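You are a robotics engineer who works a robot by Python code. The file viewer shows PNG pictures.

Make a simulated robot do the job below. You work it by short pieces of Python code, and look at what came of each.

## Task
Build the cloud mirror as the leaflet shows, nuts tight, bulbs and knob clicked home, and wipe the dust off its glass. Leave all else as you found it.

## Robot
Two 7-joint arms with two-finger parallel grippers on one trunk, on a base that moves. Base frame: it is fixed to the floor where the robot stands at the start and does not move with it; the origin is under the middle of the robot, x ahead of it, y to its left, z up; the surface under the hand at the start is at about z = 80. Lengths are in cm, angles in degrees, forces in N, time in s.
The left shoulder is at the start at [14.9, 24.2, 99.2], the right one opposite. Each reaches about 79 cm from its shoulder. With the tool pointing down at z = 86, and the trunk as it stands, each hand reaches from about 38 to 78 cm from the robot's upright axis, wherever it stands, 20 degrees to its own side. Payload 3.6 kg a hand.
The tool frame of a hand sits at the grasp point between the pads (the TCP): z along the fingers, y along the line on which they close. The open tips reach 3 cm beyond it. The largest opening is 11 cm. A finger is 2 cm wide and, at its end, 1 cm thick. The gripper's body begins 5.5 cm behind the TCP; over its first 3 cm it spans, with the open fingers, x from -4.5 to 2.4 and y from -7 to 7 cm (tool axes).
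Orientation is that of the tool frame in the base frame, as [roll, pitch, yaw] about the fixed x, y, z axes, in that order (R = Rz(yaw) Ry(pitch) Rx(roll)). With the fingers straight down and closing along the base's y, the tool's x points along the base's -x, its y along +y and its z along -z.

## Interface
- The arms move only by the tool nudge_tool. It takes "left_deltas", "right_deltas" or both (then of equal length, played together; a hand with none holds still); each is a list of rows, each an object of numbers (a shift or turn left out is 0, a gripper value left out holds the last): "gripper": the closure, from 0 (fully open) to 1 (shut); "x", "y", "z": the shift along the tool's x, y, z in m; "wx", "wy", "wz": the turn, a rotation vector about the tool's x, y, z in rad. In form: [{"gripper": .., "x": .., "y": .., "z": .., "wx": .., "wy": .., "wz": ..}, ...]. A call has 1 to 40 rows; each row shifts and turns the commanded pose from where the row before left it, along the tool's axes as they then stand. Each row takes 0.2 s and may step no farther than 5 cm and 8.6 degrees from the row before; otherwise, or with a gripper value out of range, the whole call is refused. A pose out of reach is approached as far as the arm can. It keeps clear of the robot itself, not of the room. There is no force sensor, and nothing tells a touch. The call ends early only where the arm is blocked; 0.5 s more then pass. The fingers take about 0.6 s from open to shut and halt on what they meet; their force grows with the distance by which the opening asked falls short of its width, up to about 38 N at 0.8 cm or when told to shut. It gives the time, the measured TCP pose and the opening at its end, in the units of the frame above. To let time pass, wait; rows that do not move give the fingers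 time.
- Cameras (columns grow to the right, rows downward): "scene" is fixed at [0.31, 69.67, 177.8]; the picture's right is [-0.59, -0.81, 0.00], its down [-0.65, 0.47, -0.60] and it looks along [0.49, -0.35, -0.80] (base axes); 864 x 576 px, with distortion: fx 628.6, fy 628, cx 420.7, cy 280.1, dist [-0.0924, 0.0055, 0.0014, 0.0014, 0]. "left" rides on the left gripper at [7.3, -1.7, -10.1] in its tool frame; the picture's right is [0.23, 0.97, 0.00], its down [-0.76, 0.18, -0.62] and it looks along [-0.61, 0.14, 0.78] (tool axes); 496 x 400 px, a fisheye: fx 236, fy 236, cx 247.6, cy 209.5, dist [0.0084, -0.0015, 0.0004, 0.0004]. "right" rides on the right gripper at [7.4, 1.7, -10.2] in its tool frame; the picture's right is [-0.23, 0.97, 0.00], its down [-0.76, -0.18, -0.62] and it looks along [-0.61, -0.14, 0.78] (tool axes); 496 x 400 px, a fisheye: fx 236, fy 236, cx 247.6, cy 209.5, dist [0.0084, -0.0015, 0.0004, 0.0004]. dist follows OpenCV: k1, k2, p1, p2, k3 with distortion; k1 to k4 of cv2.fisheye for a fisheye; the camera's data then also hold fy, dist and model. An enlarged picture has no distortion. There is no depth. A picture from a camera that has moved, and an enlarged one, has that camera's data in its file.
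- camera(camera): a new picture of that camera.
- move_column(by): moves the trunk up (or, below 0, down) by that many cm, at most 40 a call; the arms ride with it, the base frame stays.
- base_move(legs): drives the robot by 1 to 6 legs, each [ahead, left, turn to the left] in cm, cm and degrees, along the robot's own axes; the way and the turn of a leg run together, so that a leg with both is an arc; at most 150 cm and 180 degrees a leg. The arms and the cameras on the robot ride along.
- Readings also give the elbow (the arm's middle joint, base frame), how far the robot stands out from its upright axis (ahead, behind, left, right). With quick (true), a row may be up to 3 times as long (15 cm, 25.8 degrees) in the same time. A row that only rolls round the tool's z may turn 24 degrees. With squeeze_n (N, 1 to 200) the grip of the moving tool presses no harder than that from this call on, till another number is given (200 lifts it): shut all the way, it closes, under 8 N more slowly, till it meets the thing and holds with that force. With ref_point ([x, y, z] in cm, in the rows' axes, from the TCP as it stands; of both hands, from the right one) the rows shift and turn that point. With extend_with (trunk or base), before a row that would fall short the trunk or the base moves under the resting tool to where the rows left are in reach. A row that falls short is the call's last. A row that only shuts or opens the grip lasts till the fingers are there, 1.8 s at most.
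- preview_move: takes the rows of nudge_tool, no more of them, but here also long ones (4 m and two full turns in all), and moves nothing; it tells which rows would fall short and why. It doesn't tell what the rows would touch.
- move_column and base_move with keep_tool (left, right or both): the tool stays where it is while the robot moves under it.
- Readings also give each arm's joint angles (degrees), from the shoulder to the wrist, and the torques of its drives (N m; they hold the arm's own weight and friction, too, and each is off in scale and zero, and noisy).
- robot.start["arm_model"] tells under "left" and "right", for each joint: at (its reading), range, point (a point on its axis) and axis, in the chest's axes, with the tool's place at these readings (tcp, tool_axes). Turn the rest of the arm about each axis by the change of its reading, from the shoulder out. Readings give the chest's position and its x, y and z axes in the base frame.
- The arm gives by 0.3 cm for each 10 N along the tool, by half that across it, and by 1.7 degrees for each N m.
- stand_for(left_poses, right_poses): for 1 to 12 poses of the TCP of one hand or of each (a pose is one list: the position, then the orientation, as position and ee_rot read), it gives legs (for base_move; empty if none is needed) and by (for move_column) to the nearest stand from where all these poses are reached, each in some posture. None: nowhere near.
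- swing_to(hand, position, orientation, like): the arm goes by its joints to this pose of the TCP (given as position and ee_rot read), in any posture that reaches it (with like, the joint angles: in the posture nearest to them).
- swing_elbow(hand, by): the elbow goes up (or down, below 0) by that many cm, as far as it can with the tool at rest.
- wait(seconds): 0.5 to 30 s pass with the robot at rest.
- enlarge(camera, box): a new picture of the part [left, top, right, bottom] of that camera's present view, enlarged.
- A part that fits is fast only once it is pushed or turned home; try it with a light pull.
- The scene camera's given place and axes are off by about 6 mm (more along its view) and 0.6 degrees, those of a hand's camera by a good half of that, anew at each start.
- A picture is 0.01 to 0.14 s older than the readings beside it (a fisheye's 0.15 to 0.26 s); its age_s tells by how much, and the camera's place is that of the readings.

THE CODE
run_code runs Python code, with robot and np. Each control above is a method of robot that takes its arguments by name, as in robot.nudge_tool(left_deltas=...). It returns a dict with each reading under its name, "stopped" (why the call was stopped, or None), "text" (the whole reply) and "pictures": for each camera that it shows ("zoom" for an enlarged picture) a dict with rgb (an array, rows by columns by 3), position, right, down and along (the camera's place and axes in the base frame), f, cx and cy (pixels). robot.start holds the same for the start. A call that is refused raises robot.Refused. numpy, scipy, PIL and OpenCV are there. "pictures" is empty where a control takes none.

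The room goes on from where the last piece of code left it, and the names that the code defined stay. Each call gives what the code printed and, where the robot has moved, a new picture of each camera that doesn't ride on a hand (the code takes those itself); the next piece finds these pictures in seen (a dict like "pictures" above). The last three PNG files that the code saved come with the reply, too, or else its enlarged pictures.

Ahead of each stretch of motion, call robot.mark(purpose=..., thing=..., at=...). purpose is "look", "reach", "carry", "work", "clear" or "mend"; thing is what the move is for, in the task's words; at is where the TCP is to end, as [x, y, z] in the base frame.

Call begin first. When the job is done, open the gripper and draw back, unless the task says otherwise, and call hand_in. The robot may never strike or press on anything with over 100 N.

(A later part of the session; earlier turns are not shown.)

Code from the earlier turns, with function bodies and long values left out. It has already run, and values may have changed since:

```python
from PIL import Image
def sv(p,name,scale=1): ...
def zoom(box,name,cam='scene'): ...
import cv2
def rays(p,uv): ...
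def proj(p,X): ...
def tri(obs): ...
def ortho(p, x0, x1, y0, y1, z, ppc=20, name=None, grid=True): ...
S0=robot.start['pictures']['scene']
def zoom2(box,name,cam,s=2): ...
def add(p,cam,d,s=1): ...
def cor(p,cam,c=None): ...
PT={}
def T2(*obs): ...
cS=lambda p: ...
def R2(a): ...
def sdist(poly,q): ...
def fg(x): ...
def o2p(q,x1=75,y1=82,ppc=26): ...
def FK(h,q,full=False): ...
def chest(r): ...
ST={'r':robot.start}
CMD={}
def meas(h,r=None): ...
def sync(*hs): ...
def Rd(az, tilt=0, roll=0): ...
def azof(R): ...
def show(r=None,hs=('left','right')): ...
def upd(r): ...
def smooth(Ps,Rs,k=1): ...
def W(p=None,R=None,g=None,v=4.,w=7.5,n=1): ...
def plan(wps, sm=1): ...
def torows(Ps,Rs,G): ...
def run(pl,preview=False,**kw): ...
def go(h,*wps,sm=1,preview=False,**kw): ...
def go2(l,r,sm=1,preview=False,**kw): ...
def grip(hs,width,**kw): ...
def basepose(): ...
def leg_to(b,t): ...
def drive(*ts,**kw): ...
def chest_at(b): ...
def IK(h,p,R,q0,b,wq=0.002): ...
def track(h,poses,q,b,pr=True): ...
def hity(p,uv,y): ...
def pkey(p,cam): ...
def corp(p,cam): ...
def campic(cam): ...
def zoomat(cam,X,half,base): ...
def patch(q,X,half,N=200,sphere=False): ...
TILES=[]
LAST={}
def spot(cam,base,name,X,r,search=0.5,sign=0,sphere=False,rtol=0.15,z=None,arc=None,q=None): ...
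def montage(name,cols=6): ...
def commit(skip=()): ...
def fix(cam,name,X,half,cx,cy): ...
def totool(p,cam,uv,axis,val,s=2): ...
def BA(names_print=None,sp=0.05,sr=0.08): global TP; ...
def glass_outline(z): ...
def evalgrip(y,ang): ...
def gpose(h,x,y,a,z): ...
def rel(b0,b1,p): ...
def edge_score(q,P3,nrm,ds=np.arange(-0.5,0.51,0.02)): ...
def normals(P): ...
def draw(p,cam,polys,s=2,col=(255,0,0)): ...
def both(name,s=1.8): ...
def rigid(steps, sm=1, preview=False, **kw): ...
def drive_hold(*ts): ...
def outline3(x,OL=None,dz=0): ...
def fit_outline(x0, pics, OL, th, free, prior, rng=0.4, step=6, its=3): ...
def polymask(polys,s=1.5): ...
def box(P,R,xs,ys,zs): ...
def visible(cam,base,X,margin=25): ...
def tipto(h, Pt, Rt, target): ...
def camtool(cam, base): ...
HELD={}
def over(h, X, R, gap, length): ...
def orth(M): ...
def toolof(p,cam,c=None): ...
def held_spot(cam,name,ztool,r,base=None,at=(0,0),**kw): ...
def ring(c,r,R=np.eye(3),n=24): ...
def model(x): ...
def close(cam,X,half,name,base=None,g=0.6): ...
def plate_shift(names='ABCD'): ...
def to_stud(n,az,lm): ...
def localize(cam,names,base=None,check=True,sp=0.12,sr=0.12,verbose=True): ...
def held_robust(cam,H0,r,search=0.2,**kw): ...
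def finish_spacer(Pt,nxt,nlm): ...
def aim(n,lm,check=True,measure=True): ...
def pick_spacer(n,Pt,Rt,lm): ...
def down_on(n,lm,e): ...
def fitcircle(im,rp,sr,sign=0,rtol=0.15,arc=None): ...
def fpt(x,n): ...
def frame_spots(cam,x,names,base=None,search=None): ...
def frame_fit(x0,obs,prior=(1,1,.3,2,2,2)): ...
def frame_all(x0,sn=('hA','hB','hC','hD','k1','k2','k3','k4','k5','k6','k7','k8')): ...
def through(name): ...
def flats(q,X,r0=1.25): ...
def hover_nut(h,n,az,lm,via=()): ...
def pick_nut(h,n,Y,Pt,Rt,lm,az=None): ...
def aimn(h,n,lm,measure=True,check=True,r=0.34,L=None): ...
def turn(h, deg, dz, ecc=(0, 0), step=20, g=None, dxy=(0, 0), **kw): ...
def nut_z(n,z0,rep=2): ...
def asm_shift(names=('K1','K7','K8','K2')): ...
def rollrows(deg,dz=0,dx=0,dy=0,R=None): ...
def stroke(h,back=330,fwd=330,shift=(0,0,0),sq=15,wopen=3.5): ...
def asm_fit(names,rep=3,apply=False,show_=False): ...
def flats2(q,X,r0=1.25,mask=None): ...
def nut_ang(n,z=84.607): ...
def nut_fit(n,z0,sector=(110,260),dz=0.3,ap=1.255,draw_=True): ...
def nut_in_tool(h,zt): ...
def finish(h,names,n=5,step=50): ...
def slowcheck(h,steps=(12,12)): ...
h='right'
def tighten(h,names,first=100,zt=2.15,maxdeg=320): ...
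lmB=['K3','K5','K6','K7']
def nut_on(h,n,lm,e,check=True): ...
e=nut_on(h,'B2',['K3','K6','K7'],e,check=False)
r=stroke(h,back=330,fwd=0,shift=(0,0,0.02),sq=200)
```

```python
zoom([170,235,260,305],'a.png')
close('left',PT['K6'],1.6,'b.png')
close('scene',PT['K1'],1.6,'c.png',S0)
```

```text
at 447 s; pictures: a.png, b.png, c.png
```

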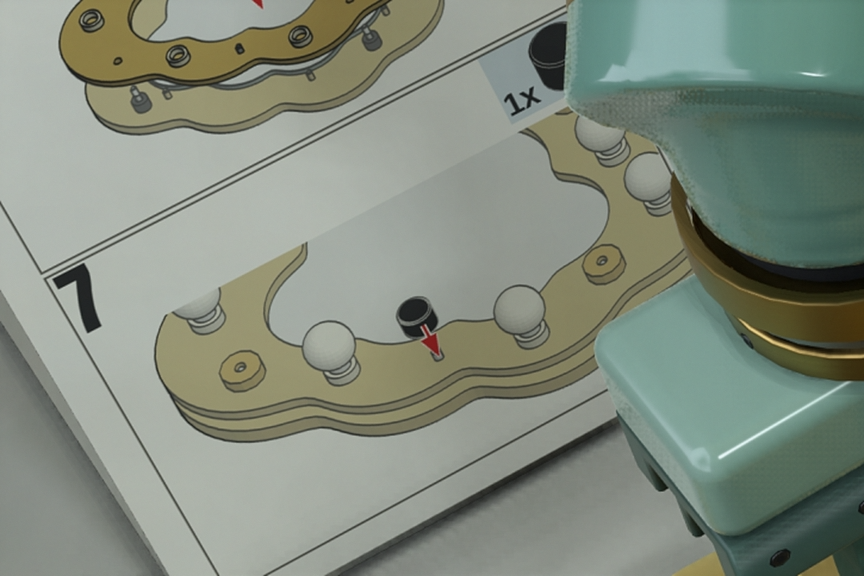

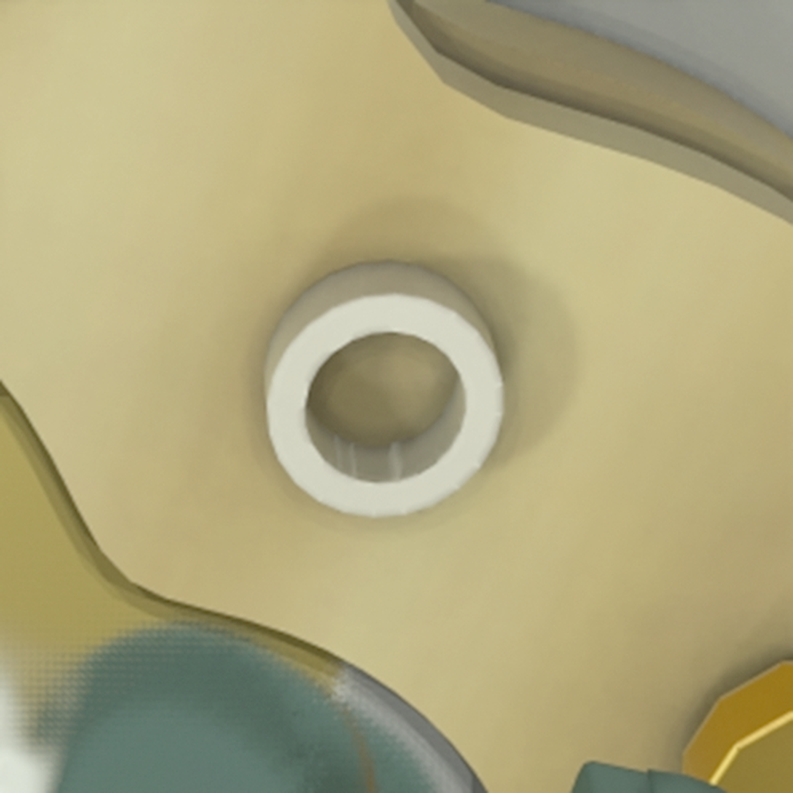

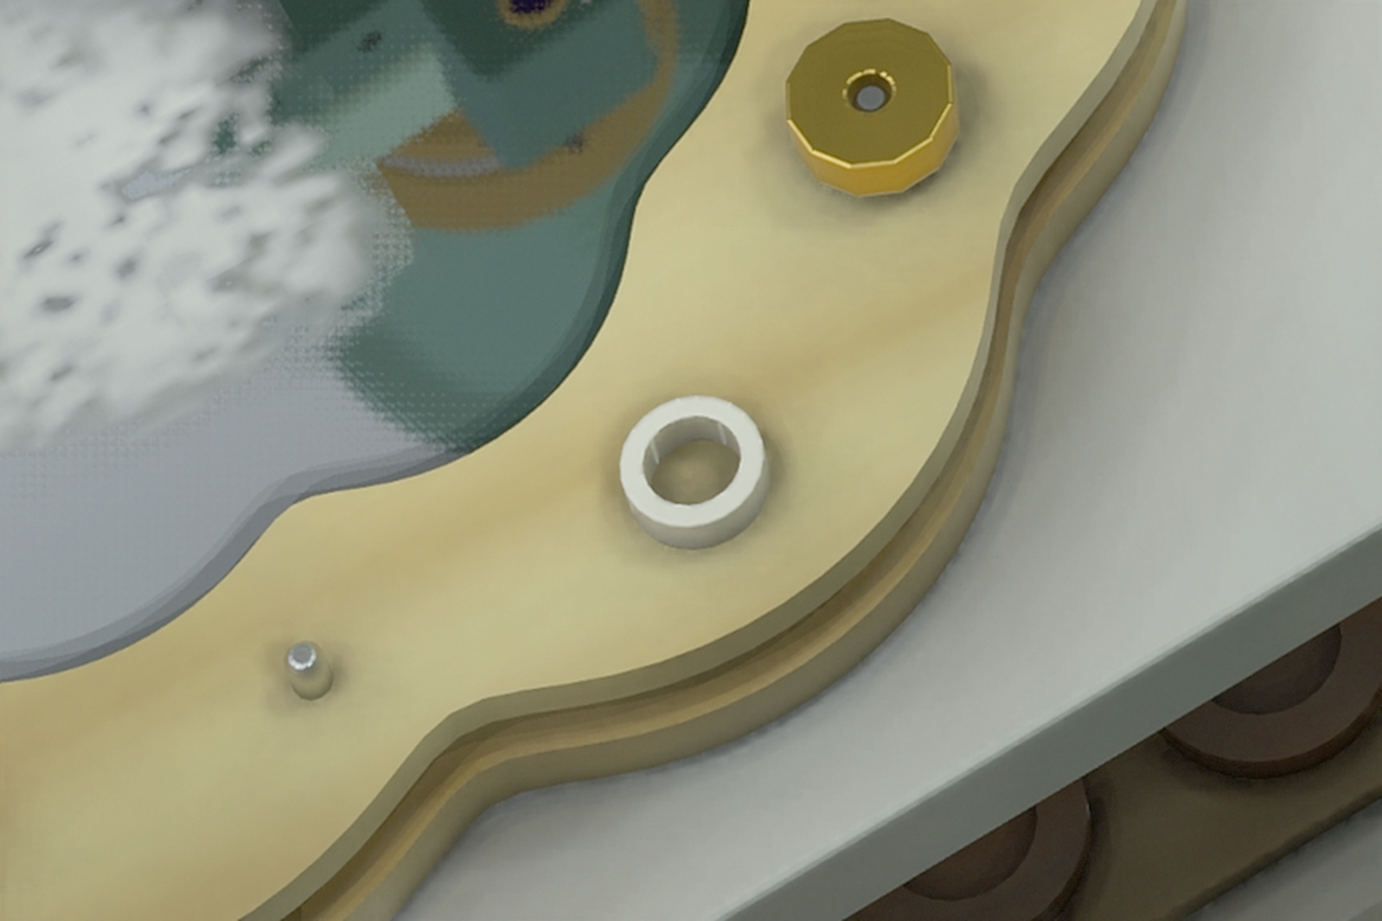

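```python
h='right'; P=CMD[h][0]; X=PT['b8']; print(X)
q=track(h,[([65,45,94],Rd(10)),([64,28,94],Rd(15)),([63,5,94],Rd(25)),([58,-25,94],Rd(35)),(X+[0,0,9],Rd(40)),(X+[0,0,1.8],Rd(40))],np.array(ST['r']['right_joint angles']),basepose())
robot.mark(purpose='reach',thing='first bulb',at=[float(v) for v in (X+[0,0,1.8]).round(1)])
r=go(h,W(g=3.6,n=2),W(P+[0,0,3],v=2),W([65,45,94],Rd(10),g=4.8),W([64,28,94],Rd(15)),W([63,5,94],Rd(25)),W([58,-25,94],Rd(35)),W(X+[0.3,1.5,9.5],Rd(40)),W(X+[0,0,8],v=2),W(X+[0,0,5.6],v=1.5),squeeze_n=20); show(r,[h])
TILES.clear()
b_,Pt,Rt=localize(h,['b5','b6','b7','b8']); LAST.clear()
for n in ('A2','B2','C2','D2'): print(n,nut_z(n,84.6),nut_fit(n,84.6,draw_=False))
montage('a.png',4); sv(b_,'b.png',1.5); close(h,PT['b7']-[0,0,1.2],2.6,'c.png',b_)
```

```text
[ 53.5  -41.37  83.59]
right [65. 45. 94.] az10 err 0.00 [ 107.   16.  -93.   87. -120.  107.   50.] elb [ 64.  16. 114.] j5 [ 66.  25. 114.]
right [64. 28. 94.] az15 err 0.00 [ 109.   47.  -95.  118. -120.  106.   45.] elb [ 63.  -1. 114.] j5 [ 65.   8. 114.]
right [63.  5. 94.] az25 err 0.00 [ 108.   93.  -93.  132. -125.  113.   -1.] elb [ 47. -19. 112.] j5 [ 54. -12. 112.]
right [ 58. -25.  94.] az35 err 0.00 [  95.  126.  -85.  102. -120.  107.  -70.] elb [ 29. -21. 114.] j5 [ 38. -25. 114.]
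right [ 53.5  -41.37  92.59] az40 err 0.00 [  93.  120.  -90.   61. -114.  103. -109.] elb [ 32. -22. 114.] j5 [ 38. -30. 113.]
right [ 53.5  -41.37  85.39] az40 err 0.00 [ 105.  119. -106.   59. -112.   93. -105.] elb [ 33. -22. 110.] j5 [ 38. -30. 109.]
t 454.7 stopped None base [15.28, 28.11, 22.3]
  right [ 53.78 -41.54  88.66] az 40.5 z [-0.002, 0.005, -1.0] w 4.82 q [103.2, 119.0, -98.1, 59.4, -117.4, 100.6, -108.8] elb [32.69, -22.04, 110.54] tq [-3.31, -0.86, 6.02, -0.6, -0.06, 0.05, 0.06]
right true TCP [ 53.72 -41.38  88.76] reading-true [ 0.06 -0.16 -0.1 ] cmd-true [-0.22  0.01  0.43] z [0.0, 0.005, -1.0] {'b6': 0.02, 'b7': 0.0, 'b8': 0.02}
A2 [84.579, 0.005] (84.57, 0.0, 7.55)
B2 [84.572, 0.008] (84.56, 25.0, 8.27)
C2 [84.607, 0.007] (84.59, 18.0, 9.01)
D2 [84.563, 0.021] (84.56, 4.0, 8.18)
at 455 s; pictures: scene, a.png, b.png, c.png
```

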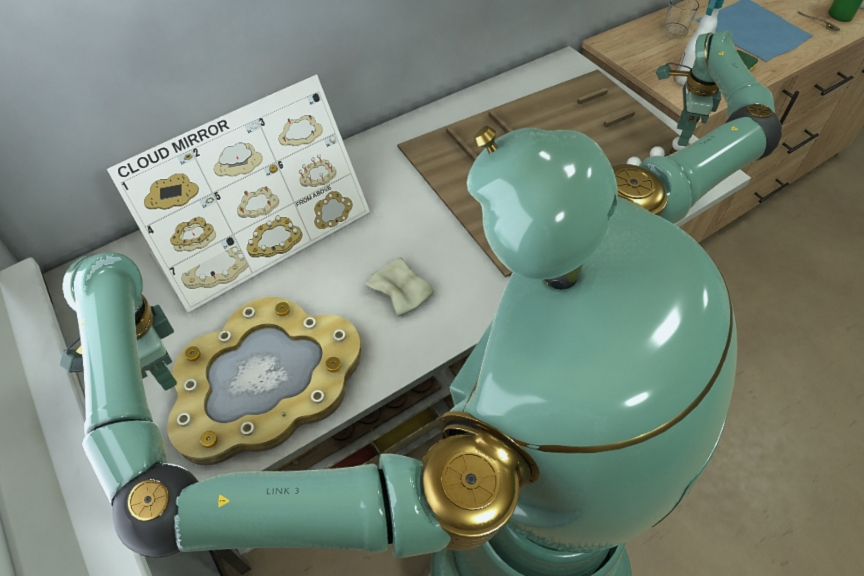

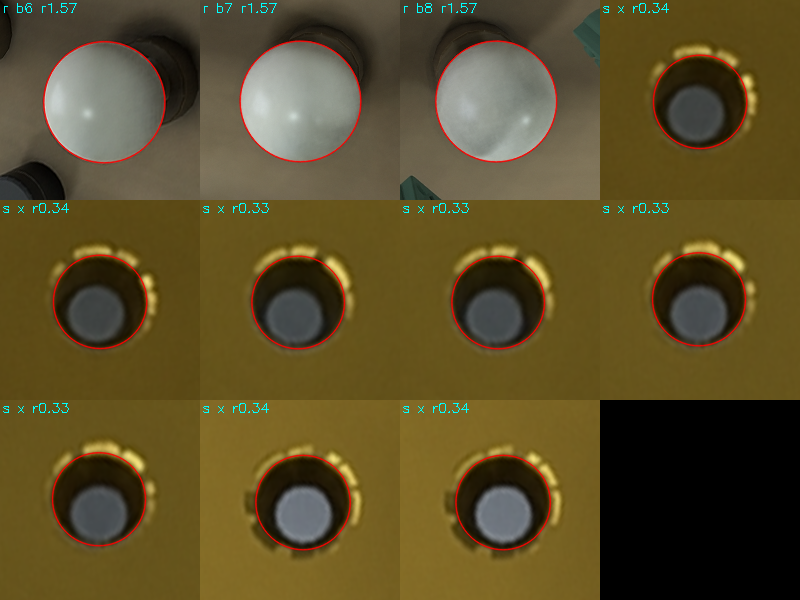

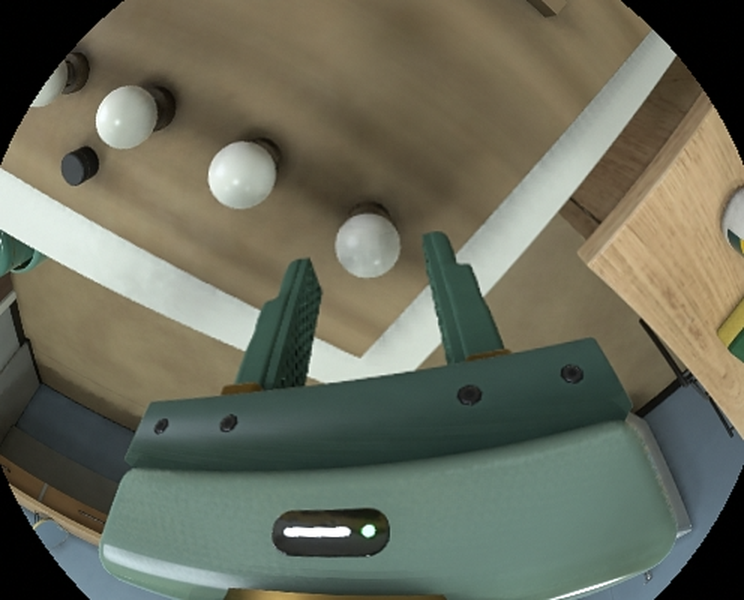

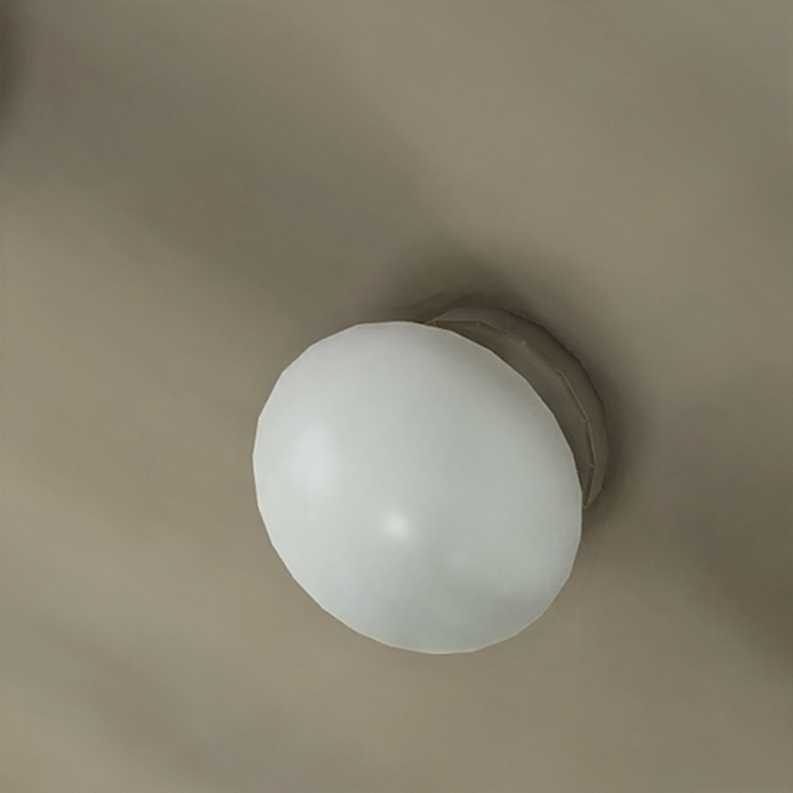

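```python
ZB=1.8
def sphere_in_tool(h,zt=ZB,at=(0,0),search=0.4):
    base=campic(h); P,R=toolof(base,h); X=P+R@np.r_[at,zt]
    Y=spot(h,base,'sph',X,1.58,sphere=True,rtol=.03,search=search); z,_,_,uv=LAST.pop((h,'sph'))
    q=corp(z,h); o=R.T@(q['position']-P); d=R.T@rays(q,uv)[0]
    return o+d*(zt-o[2])/d[2]
def bulb_pick(h,n,Pt,Rt,lm,sq=20):
    p=CMD[h][0]+PT[n]-(Pt+ZB*Rt[:,2])
    r=go(h,W(p+[0,0,1],v=1.2),W(p,v=0.6))
    b_,Pt,Rt=localize(h,lm); LAST.clear()
    H0=Rt.T@(PT[n]-Pt); H=sphere_in_tool(h,H0[2],H0[:2]); print('before closing: by place',H0,'seen',H)
    wp=[W(g=0,n=4)]
    if abs(H[1])>0.07 or abs(H[0])>0.2: wp=[W(CMD[h][0]+Rt@[H[0]*.8,H[1]*.9,0],v=.1,n=2)]+wp
    r=go(h,*wp,squeeze_n=sq)
    b_,Pt,Rt=localize(h,lm); LAST.clear(); H0=Rt.T@(PT[n]-Pt)
    HELD[h]=sphere_in_tool(h,H0[2],H0[:2]); print('w',r[h+'_grip_width'],'held',HELD[h],'by place',H0)
    return b_
TILES.clear()
b_=bulb_pick(h,'b8',Pt,Rt,['b5','b6','b7'])
montage('a.png',4); close(h,PT['b8']-[0,0,1.],2.8,'c.png',b_)
```

```text
right true TCP [ 53.41 -41.44  85.29] reading-true [ 0.03 -0.08 -0.09] cmd-true [-0.13  0.07  0.53] z [-0.001, 0.005, -1.0] {'b6': 0.02, 'b7': 0.01}
before closing: by place [0.11 0.01 1.7 ] seen [ 0.13 -0.02  1.7 ]
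right true TCP [ 53.43 -41.36  85.28] reading-true [-0.1  -0.18 -0.06] cmd-true [-0.15 -0.01  0.54] z [-0.003, 0.005, -1.0] {'b6': 0.02, 'b7': 0.01}
w 2.96 held [ 0.04 -0.01  1.69] by place [0.05 0.06 1.69]
at 459 s; pictures: scene, a.png, c.png
```

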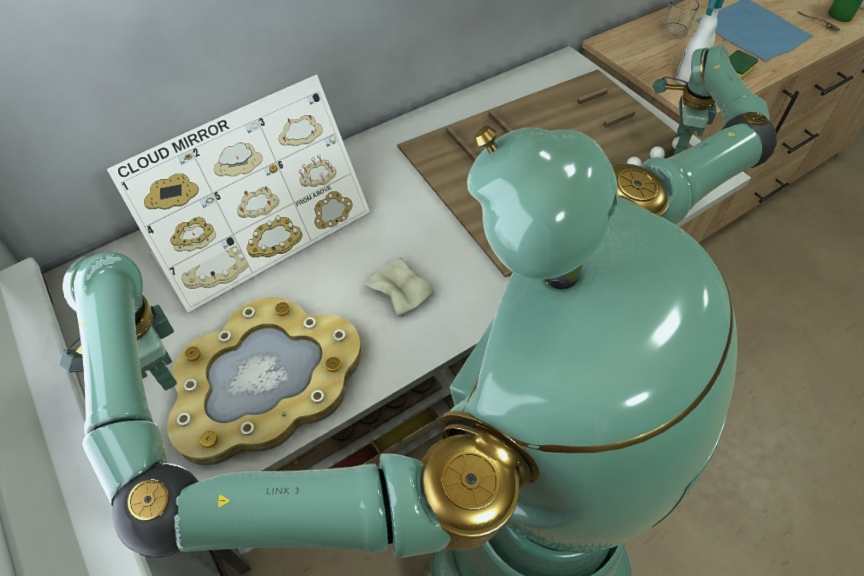

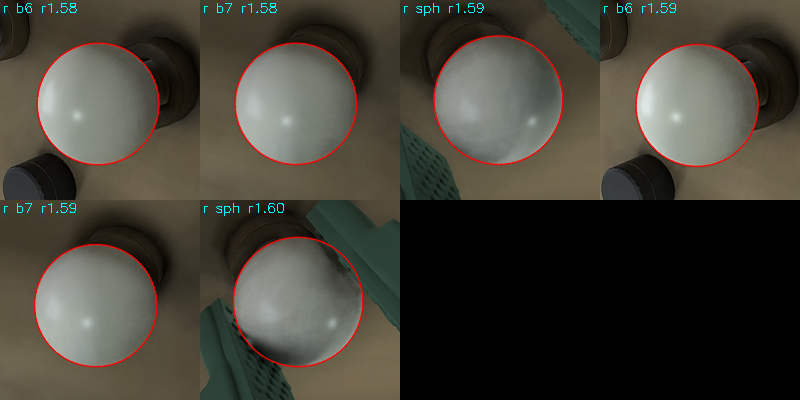

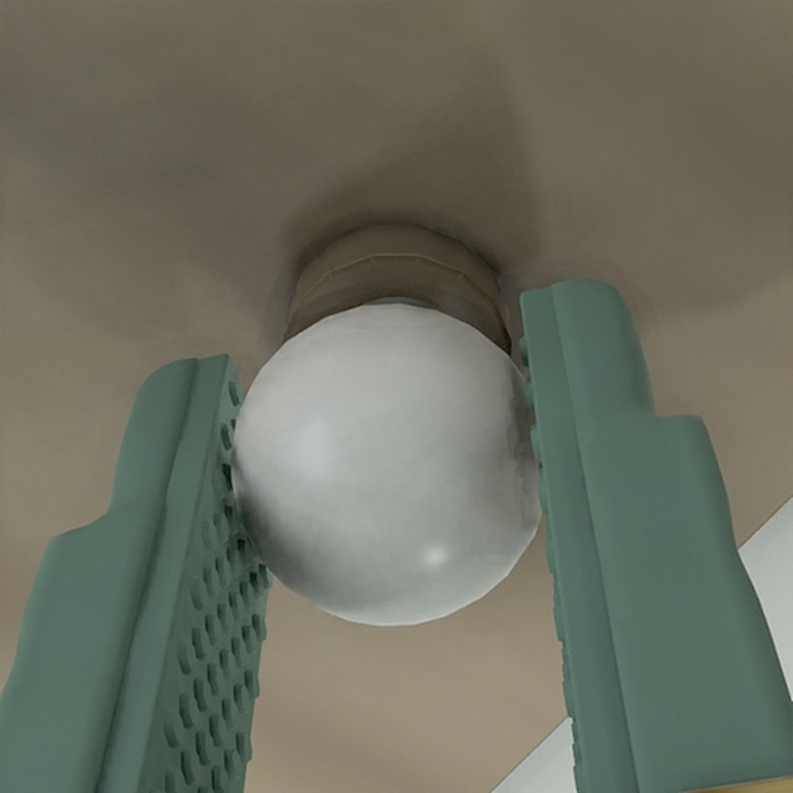

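```python
BL=2.92; P=CMD[h][0]; RK=Rd(40); tgt=over(h,PT['K1'],RK,1.5,BL)
path=[(P+[0,0,2.2],40),(P+[0.5,2,8.5],40),([58,-20,94.5],40),([63,5,94.5],40),([61,28,94.5],40),(tgt+[1.5,-3,3.5],40),(tgt+[0,0,1.4],40),(tgt,40)]
q=track(h,[(p,Rd(a)) for p,a in path[-3:]],np.array([107,16,-93,87,-120,107,50.]),basepose())
robot.mark(purpose='carry',thing='first bulb',at=[float(v) for v in (tgt-[0,0,2.3]).round(1)])
r=go(h,*[W(p,Rd(a),v=v) for (p,a),v in zip(path,[1.1,3,4,4,4,4,2,1.2])]); show(r,[h])
TILES.clear(); KS=['K%d'%i for i in range(1,9)]
b_,Pt,Rt=localize(h,KS+['PIN']); LAST.clear()
H=sphere_in_tool(h,HELD[h][2],HELD[h][:2]); print(H); C=Pt+Rt@H
montage('a.png',5); close(h,C-[0,0,1.5],2.6,'b.png',b_); close('scene',C-[0,0,2],2.6,'c.png',S0)
```

```text
right [49.18 53.98 93.71] az40 err 0.00 [ 107.   -6.  -93.   88. -118.  105.   43.] elb [ 59.  27. 114.] j5 [ 58.  36. 114.]
right [47.68 56.98 91.61] az40 err 0.00 [ 105.  -13.  -94.   80. -119.  104.   43.] elb [ 57.  30. 113.] j5 [ 56.  39. 112.]
right [47.68 56.98 90.21] az40 err 0.00 [ 104.  -13.  -95.   80. -120.  102.   43.] elb [ 57.  30. 112.] j5 [ 56.  39. 111.]
t 466.3 stopped None base [15.28, 28.11, 22.3]
  right [47.65 57.02 89.87] az 40.2 z [-0.005, 0.003, -1.0] w 2.96 q [100.4, -12.3, -92.7, 80.3, -124.9, 105.5, 41.5] elb [57.41, 29.44, 109.97] tq [12.82, -0.05, 6.8, 0.4, -0.13, 0.0, 0.05]
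right true TCP [47.76 57.08 89.98] reading-true [-0.11 -0.06 -0.11] cmd-true [-0.08 -0.11  0.23] z [-0.004, 0.004, -1.0] {'K1': 0.01, 'K2': 0.0, 'K3': 0.02, 'K8': 0.02, 'PIN': 0.01}
[ 0.06 -0.01  1.69]
at 466 s; pictures: scene, a.png, b.png, c.png
```

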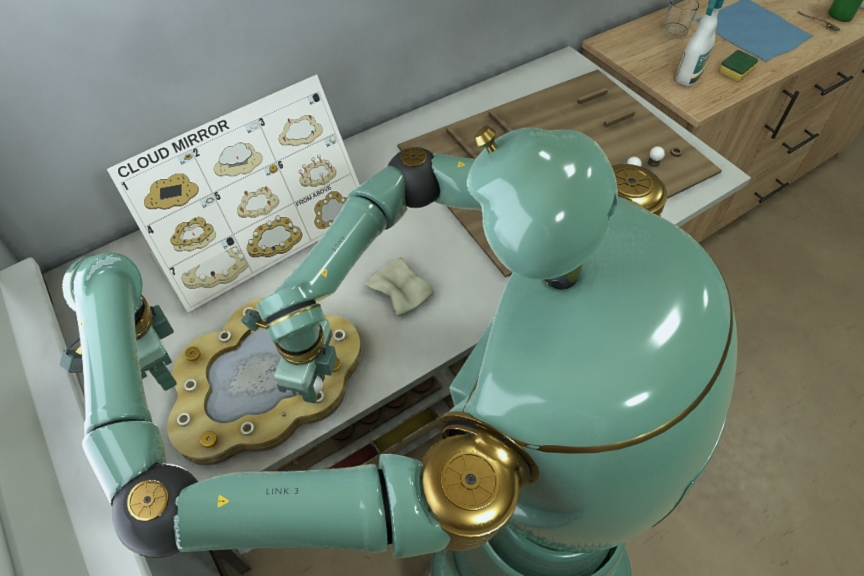

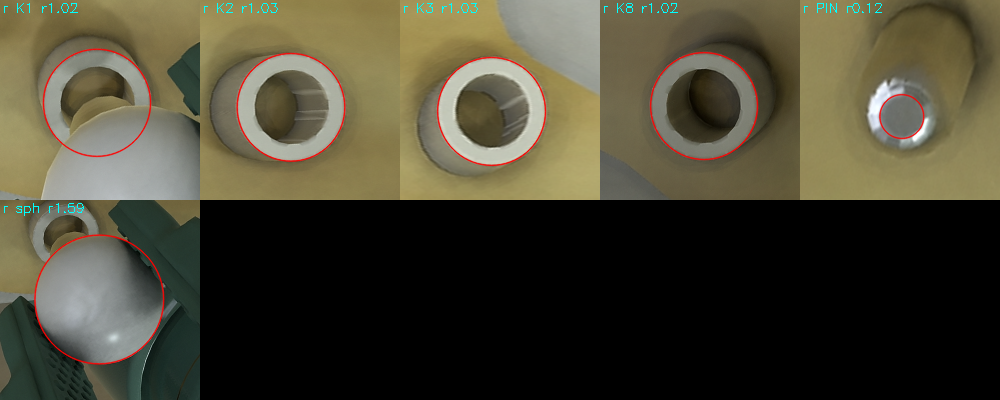

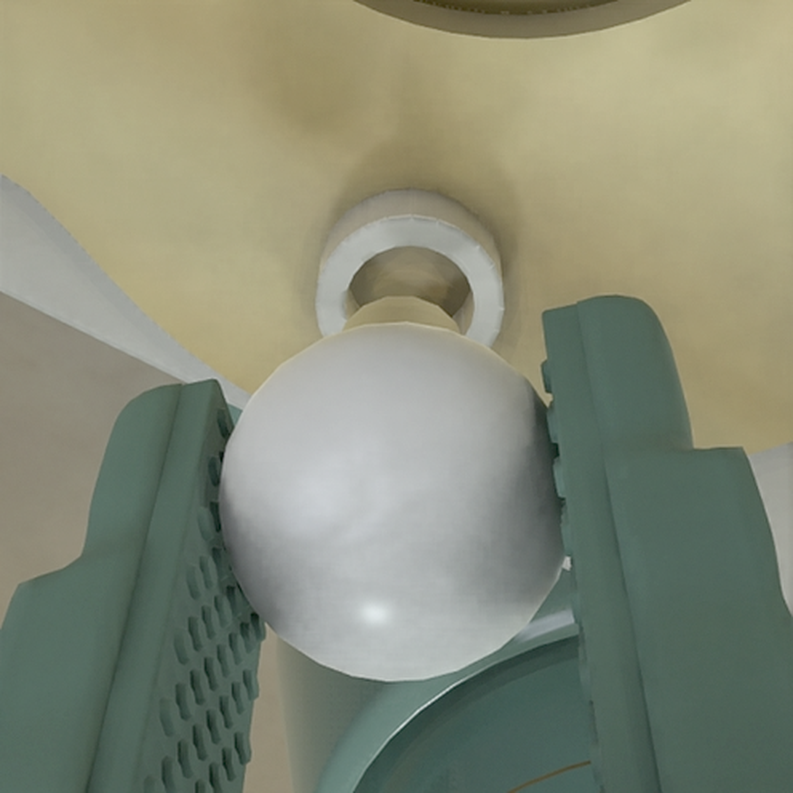

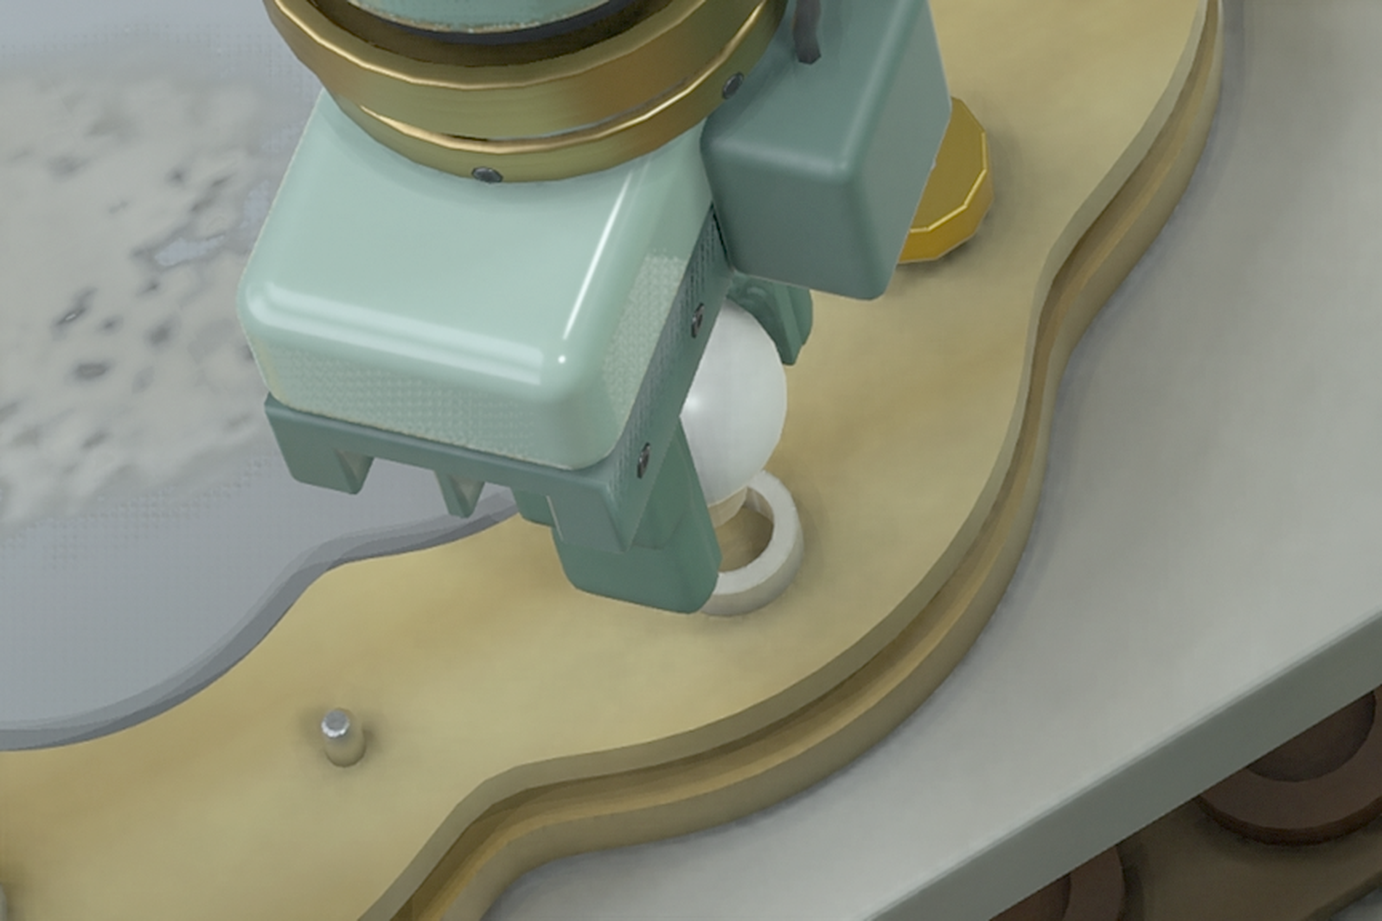

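```python
def toolpatch(h,base,zt,half=1.2,n=480,at=(0,0)):
    P,R=toolof(base,h); X=P+R@np.r_[at,zt]; z=zoomat(h,X,half*.8,base); q=corp(z,h)
    t=np.linspace(-half,half,n); yy,xx=np.meshgrid(t,-t)   # rows: +x up, columns: +y right
    pts=X+xx.reshape(-1,1)*R[:,0]+yy.reshape(-1,1)*R[:,1]; uv=proj(q,pts).astype('f4').reshape(n,n,2)
    return cv2.remap(np.asarray(q['rgb']),uv[...,0],uv[...,1],cv2.INTER_CUBIC)
ims=[]
for L in (2.92,2.6):
    im=toolpatch(h,b_,H[2]+L,at=H[:2]); im=np.clip((im/255.)**0.7*255,0,255).astype('uint8'); k=200
    for rr,c in ((0.45,(255,0,0)),(0.55,(0,160,0)),(0.65,(0,0,255))):
        for a in np.radians(np.arange(0,360,6)): cv2.circle(im,(int(239.5+rr*k*np.cos(a)),int(239.5+rr*k*np.sin(a))),1,c,-1)
    ims.append(im)
Image.fromarray(np.hstack(ims)).save('a.png')
close('left',C-[0,0,1.5],2.6,'b.png')
```

```text
at 466 s; pictures: a.png, b.png
```

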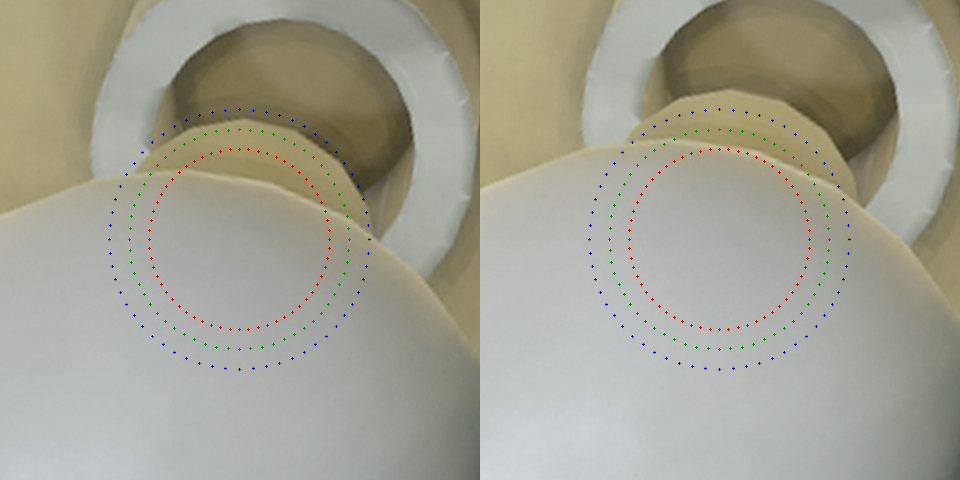

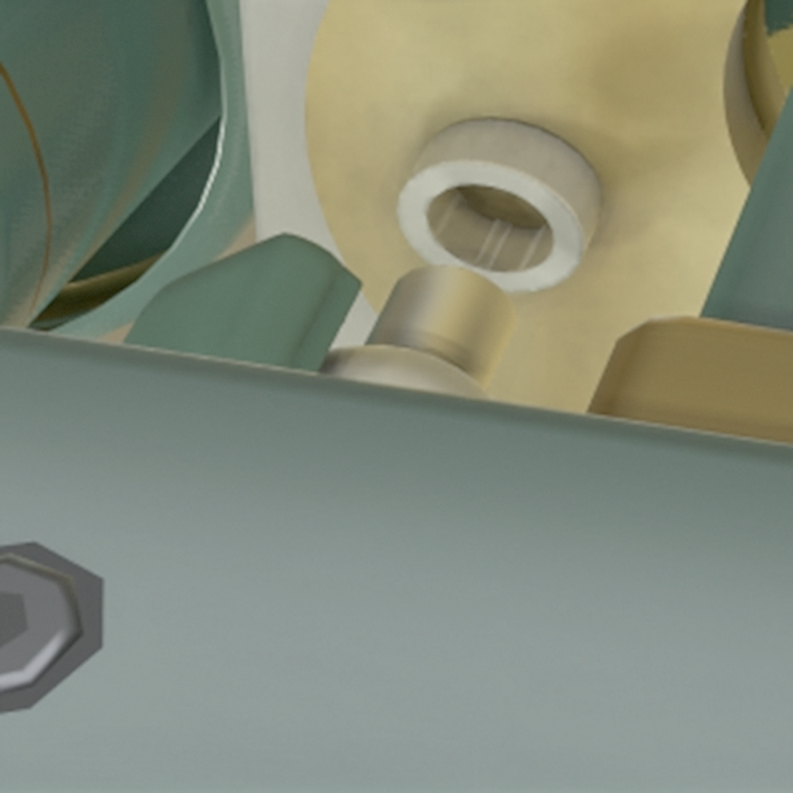

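```python
from scipy.optimize import minimize
TILES.clear()
bl,Pl,Rl=localize('left',['K1','K2','K5','K6','K7','K8','PIN']); LAST.clear()
T0=Pt+Rt@(H+[0,0,BL])
qs={'right':corp(zoomat('right',T0,1.2,b_),'right'),'left':corp(zoomat('left',T0,1.2,bl),'left'),'scene':corp(zoomat('scene',T0,1.2,S0),'scene')}
GR={k:cv2.GaussianBlur(np.asarray(q['rgb']).astype('f4'),(0,0),1.2) for k,q in qs.items()}
def arcscore(k,q,c,r,span=(-60,60),g=None):
    d=q['position'][:2]-c[:2]; a=np.arctan2(d[1],d[0])+np.radians(np.linspace(*span,41)); N=np.c_[np.cos(a),np.sin(a),0*a]; g=GR[k] if g is None else g
    def smp(P):
        uv=proj(q,P).astype('f4'); return cv2.remap(g,uv[:,0][None],uv[:,1][None],cv2.INTER_LINEAR)[0]
    return np.sqrt(np.linalg.norm(smp(c+N*(r+.02))-smp(c+N*(r-.02)),axis=1)).mean()
best=[]
for rr in np.arange(0.56,0.681,0.02):
  for dz in np.arange(-.2,.21,.04):
    for dx in np.arange(-.14,.141,.02):
      for dy in np.arange(-.14,.141,.02):
        c=T0+[dx,dy,dz]; best.append((arcscore('right',qs['right'],c,rr,(-55,55))+arcscore('left',qs['left'],c,rr,(-75,75)),rr,dx,dy,dz))
best.sort(reverse=True); print(np.round(best[:8],2))
_,rr,dx,dy,dz=best[0]; c=T0+[dx,dy,dz]; print('tip',c,'in tool',Rt.T@(c-Pt),'K1',PT['K1'])
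ims=[]
for k,q in qs.items():
    im=np.ascontiguousarray(q['rgb']).copy(); a=np.radians(np.arange(0,360,10))
    for u in proj(q,c+rr*np.c_[np.cos(a),np.sin(a),0*a]): cv2.circle(im,(int(round(u[0])),int(round(u[1]))),1,(255,0,0),-1)
    u=proj(q,c).astype(int); s_=120 if k!='scene' else 70; ims.append(cv2.resize(im[max(0,u[1]-s_):u[1]+s_,max(0,u[0]-s_):u[0]+s_],(440,440),interpolation=cv2.INTER_CUBIC))
Image.fromarray(np.hstack(ims)).save('a.png')
```

```text
left true TCP [59.09 75.65 98.49] reading-true [-0.02 -0.02  0.05] cmd-true [-0.02 -0.19 -0.06] z [0.0, -0.006, -1.0] {'K6': 0.02, 'K7': 0.02, 'K8': 0.02, 'PIN': 0.05}
[[12.35  0.64  0.02  0.    0.12]
 [12.32  0.66  0.02  0.    0.16]
 [12.3   0.66  0.   -0.02  0.12]
 [12.29  0.66  0.02 -0.02  0.12]
 [12.28  0.68  0.   -0.02  0.16]
 [12.22  0.64  0.02 -0.02  0.08]
 [12.09  0.68  0.   -0.04  0.12]
 [12.07  0.66  0.   -0.04  0.08]]
tip [47.8  57.15 85.49] in tool [0.08 0.   4.49] K1 [47.7  57.01 84.1 ]
at 466 s; pictures: a.png
```

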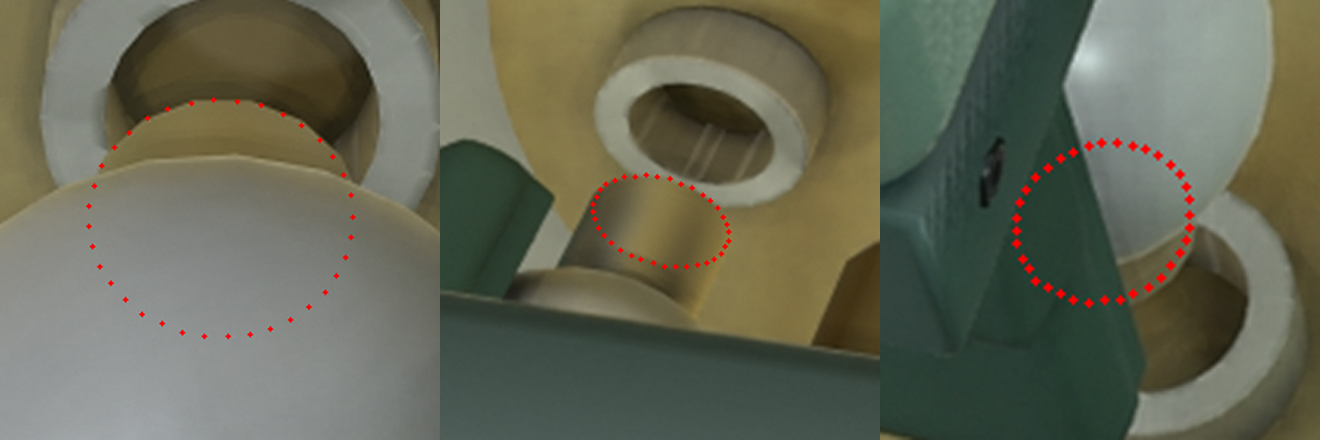

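```python
BL=2.8; SR_=0.645; TIP={}
def tipfit(h,base,at,zt,search=.16):
    P,R=toolof(base,h); T=P+R@np.r_[at,zt]; q=corp(zoomat(h,T,1.2,base),h); g=cv2.GaussianBlur(np.asarray(q['rgb']).astype('f4'),(0,0),1.2); best=[]
    for dx in np.arange(-search,search+.001,.01):
        for dy in np.arange(-search,search+.001,.01):
            best.append((arcscore(h,q,T+R@[dx,dy,0],SR_,(-58,58),g),dx,dy))
    sc,dx,dy=max(best); t=np.r_[at[0]+dx,at[1]+dy,zt]; c=P+R@t
    im=np.ascontiguousarray(q['rgb']).copy(); a=np.radians(np.arange(0,360,10))
    for u in proj(q,c+SR_*np.c_[np.cos(a),np.sin(a),0*a]): cv2.circle(im,(int(round(u[0])),int(round(u[1]))),1,(255,0,0),-1)
    u=proj(q,c).astype(int); TILES.append(cv2.resize(im[max(0,u[1]-150):u[1]+70,max(0,u[0]-110):u[0]+110],(200,200),interpolation=cv2.INTER_AREA))
    return t,sc
def aimb(h,K,lm,measure=True,check=True):
    b_,Pt,Rt=localize(h,lm,check=check); LAST.clear()
    H=sphere_in_tool(h,HELD[h][2],HELD[h][:2])
    if measure: TIP[h],sc=tipfit(h,b_,HELD[h][:2],HELD[h][2]+BL)
    e=PT[K]-(Pt+Rt@TIP[h]); print('globe',H,'tip',TIP[h],'to go',e); return b_,e,Pt,Rt
HELD[h]=H; TILES.clear(); lm=['K2','K3','K8','PIN']
b_,e,Pt,Rt=aimb(h,'K1',lm+['K1'])
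r=go(h,W(CMD[h][0]+e*[.9,.9,1]+[0,0,0.33],v=0.5))
b_,e,Pt,Rt=aimb(h,'K1',lm,measure=False); montage('a.png',7); close(h,PT['K1'],1.5,'b.png',b_)
```

```text
right true TCP [47.76 57.08 89.98] reading-true [-0.11 -0.06 -0.11] cmd-true [-0.08 -0.11  0.23] z [-0.004, 0.004, -1.0] {'K2': 0.0, 'K3': 0.02, 'K8': 0.02, 'PIN': 0.01, 'K1': 0.02}
globe [ 0.06 -0.01  1.69] tip [0.07 0.01 4.49] to go [-0.1  -0.13 -1.39]
right true TCP [47.67 56.98 88.91] reading-true [-0.13 -0.07 -0.19] cmd-true [-0.09 -0.12  0.24] z [-0.003, 0.004, -1.0] {'K2': 0.01, 'K3': 0.01, 'K8': 0.01, 'PIN': 0.0}
globe [ 0.06 -0.02  1.69] tip [0.07 0.01 4.49] to go [-0.02 -0.03 -0.31]
at 468 s; pictures: scene, a.png, b.png
```

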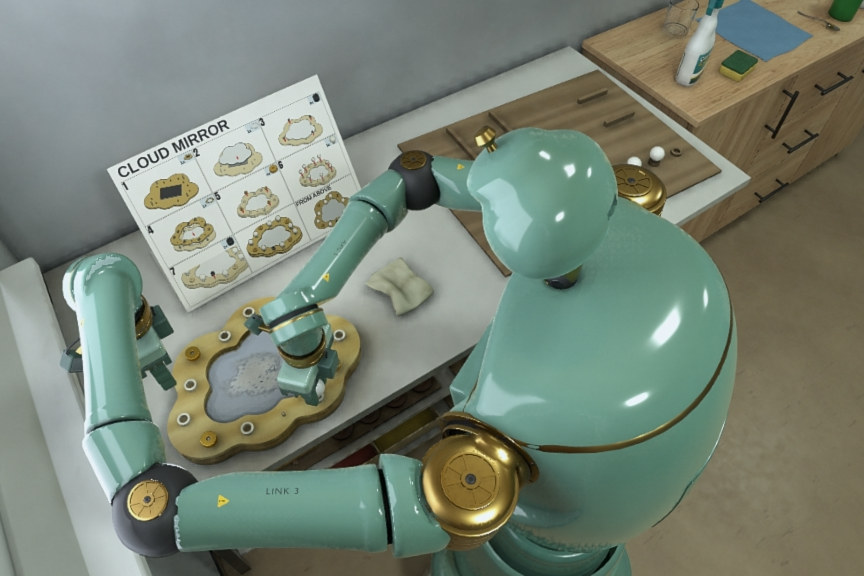

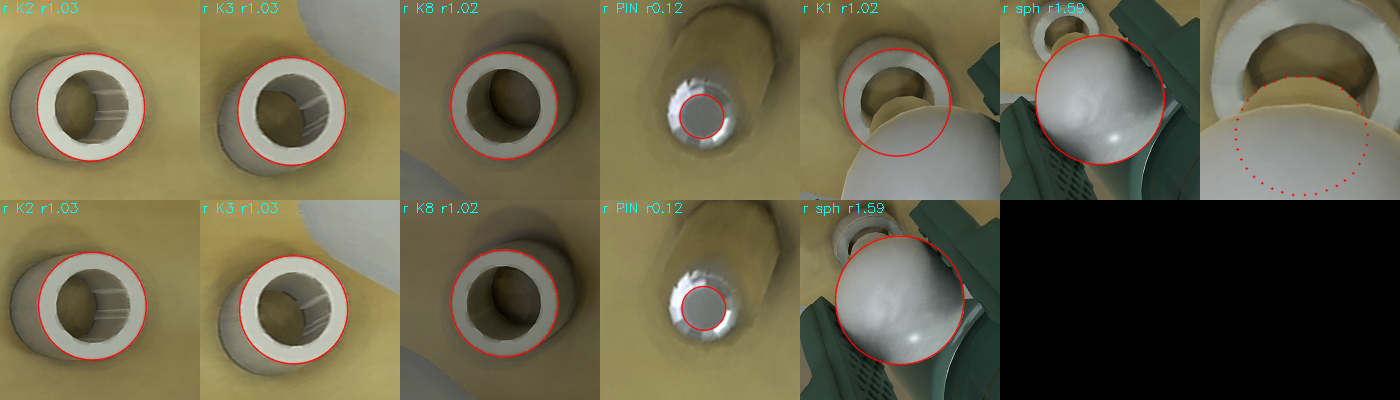

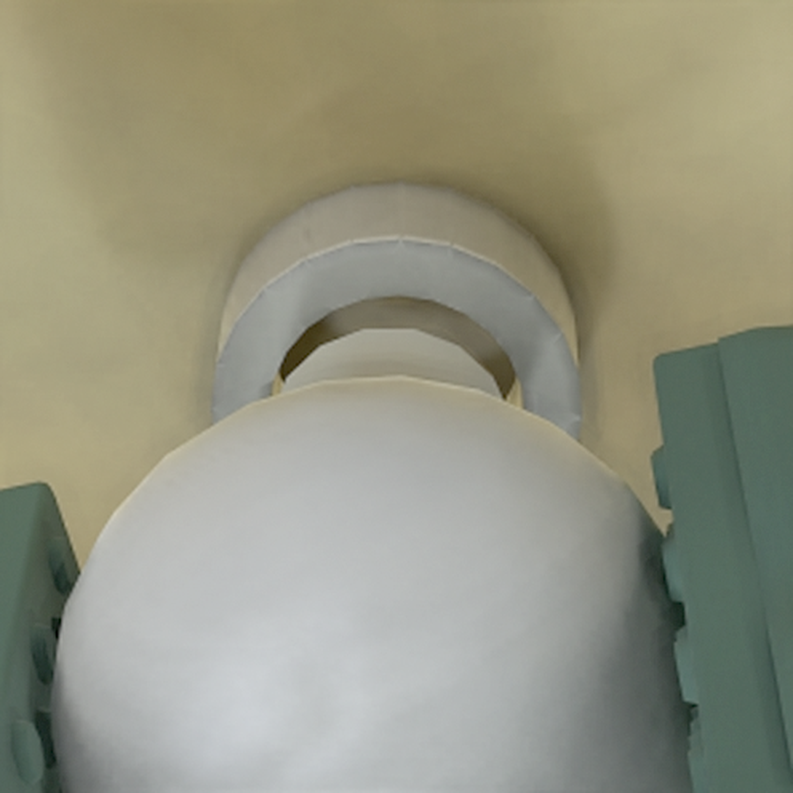

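```python
p0=CMD[h][0]+e*[.8,.8,1]; TILES.clear()
r=go(h,W(p0-[0,0,0.35],v=0.25)); show(r,[h])
b_,e,Pt,Rt=aimb(h,'K1',lm,measure=False)
if e[2]>0.2:
    robot.mark(purpose='work',thing='first bulb, press home',at=[float(v) for v in (p0-[0,0,0.8]).round(1)])
    r=go(h,W(p0-[0,0,1.15],v=0.25),W(n=1)); show(r,[h])
    b_,e,Pt,Rt=aimb(h,'K1',lm,measure=False)
close(h,PT['K1'],1.5,'b.png',b_); close('left',PT['K1'],2,'c.png')
```

```text
t 468.8 stopped None base [15.28, 28.11, 22.3]
  right [47.54 56.88 88.12] az 40.2 z [-0.003, 0.004, -1.0] w 2.96 q [98.4, -12.1, -93.9, 80.6, -125.9, 103.9, 42.6] elb [57.48, 29.7, 109.32] tq [12.93, -1.74, 6.85, 0.64, -0.11, 0.01, 0.05]
right true TCP [47.63 56.96 88.22] reading-true [-0.09 -0.08 -0.1 ] cmd-true [-0.06 -0.13  0.27] z [-0.002, 0.003, -1.0] {'K2': 0.0, 'K3': 0.01, 'K8': 0.02, 'PIN': 0.0}
globe [ 0.06 -0.02  1.69] tip [0.07 0.01 4.49] to go [ 0.02 -0.01  0.38]
t 470.3 stopped None base [15.28, 28.11, 22.3]
  right [47.54 56.82 87.99] az 40.2 z [-0.003, 0.006, -1.0] w 2.96 q [98.2, -12.1, -94.1, 80.4, -126.1, 103.6, 42.7] elb [57.16, 29.72, 109.11] tq [8.78, -1.48, 2.75, 0.53, 0.16, 0.16, 0.05]
right true TCP [47.66 56.93 87.92] reading-true [-0.12 -0.11  0.07] cmd-true [-0.09 -0.1  -0.24] z [-0.002, 0.007, -1.0] {'K2': 0.01, 'K3': 0.0, 'K8': 0.01, 'PIN': 0.01}
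globe [ 0.06 -0.02  1.69] tip [0.07 0.01 4.49] to go [-0.02  0.    0.67]
at 470 s; pictures: scene, b.png, c.png
```

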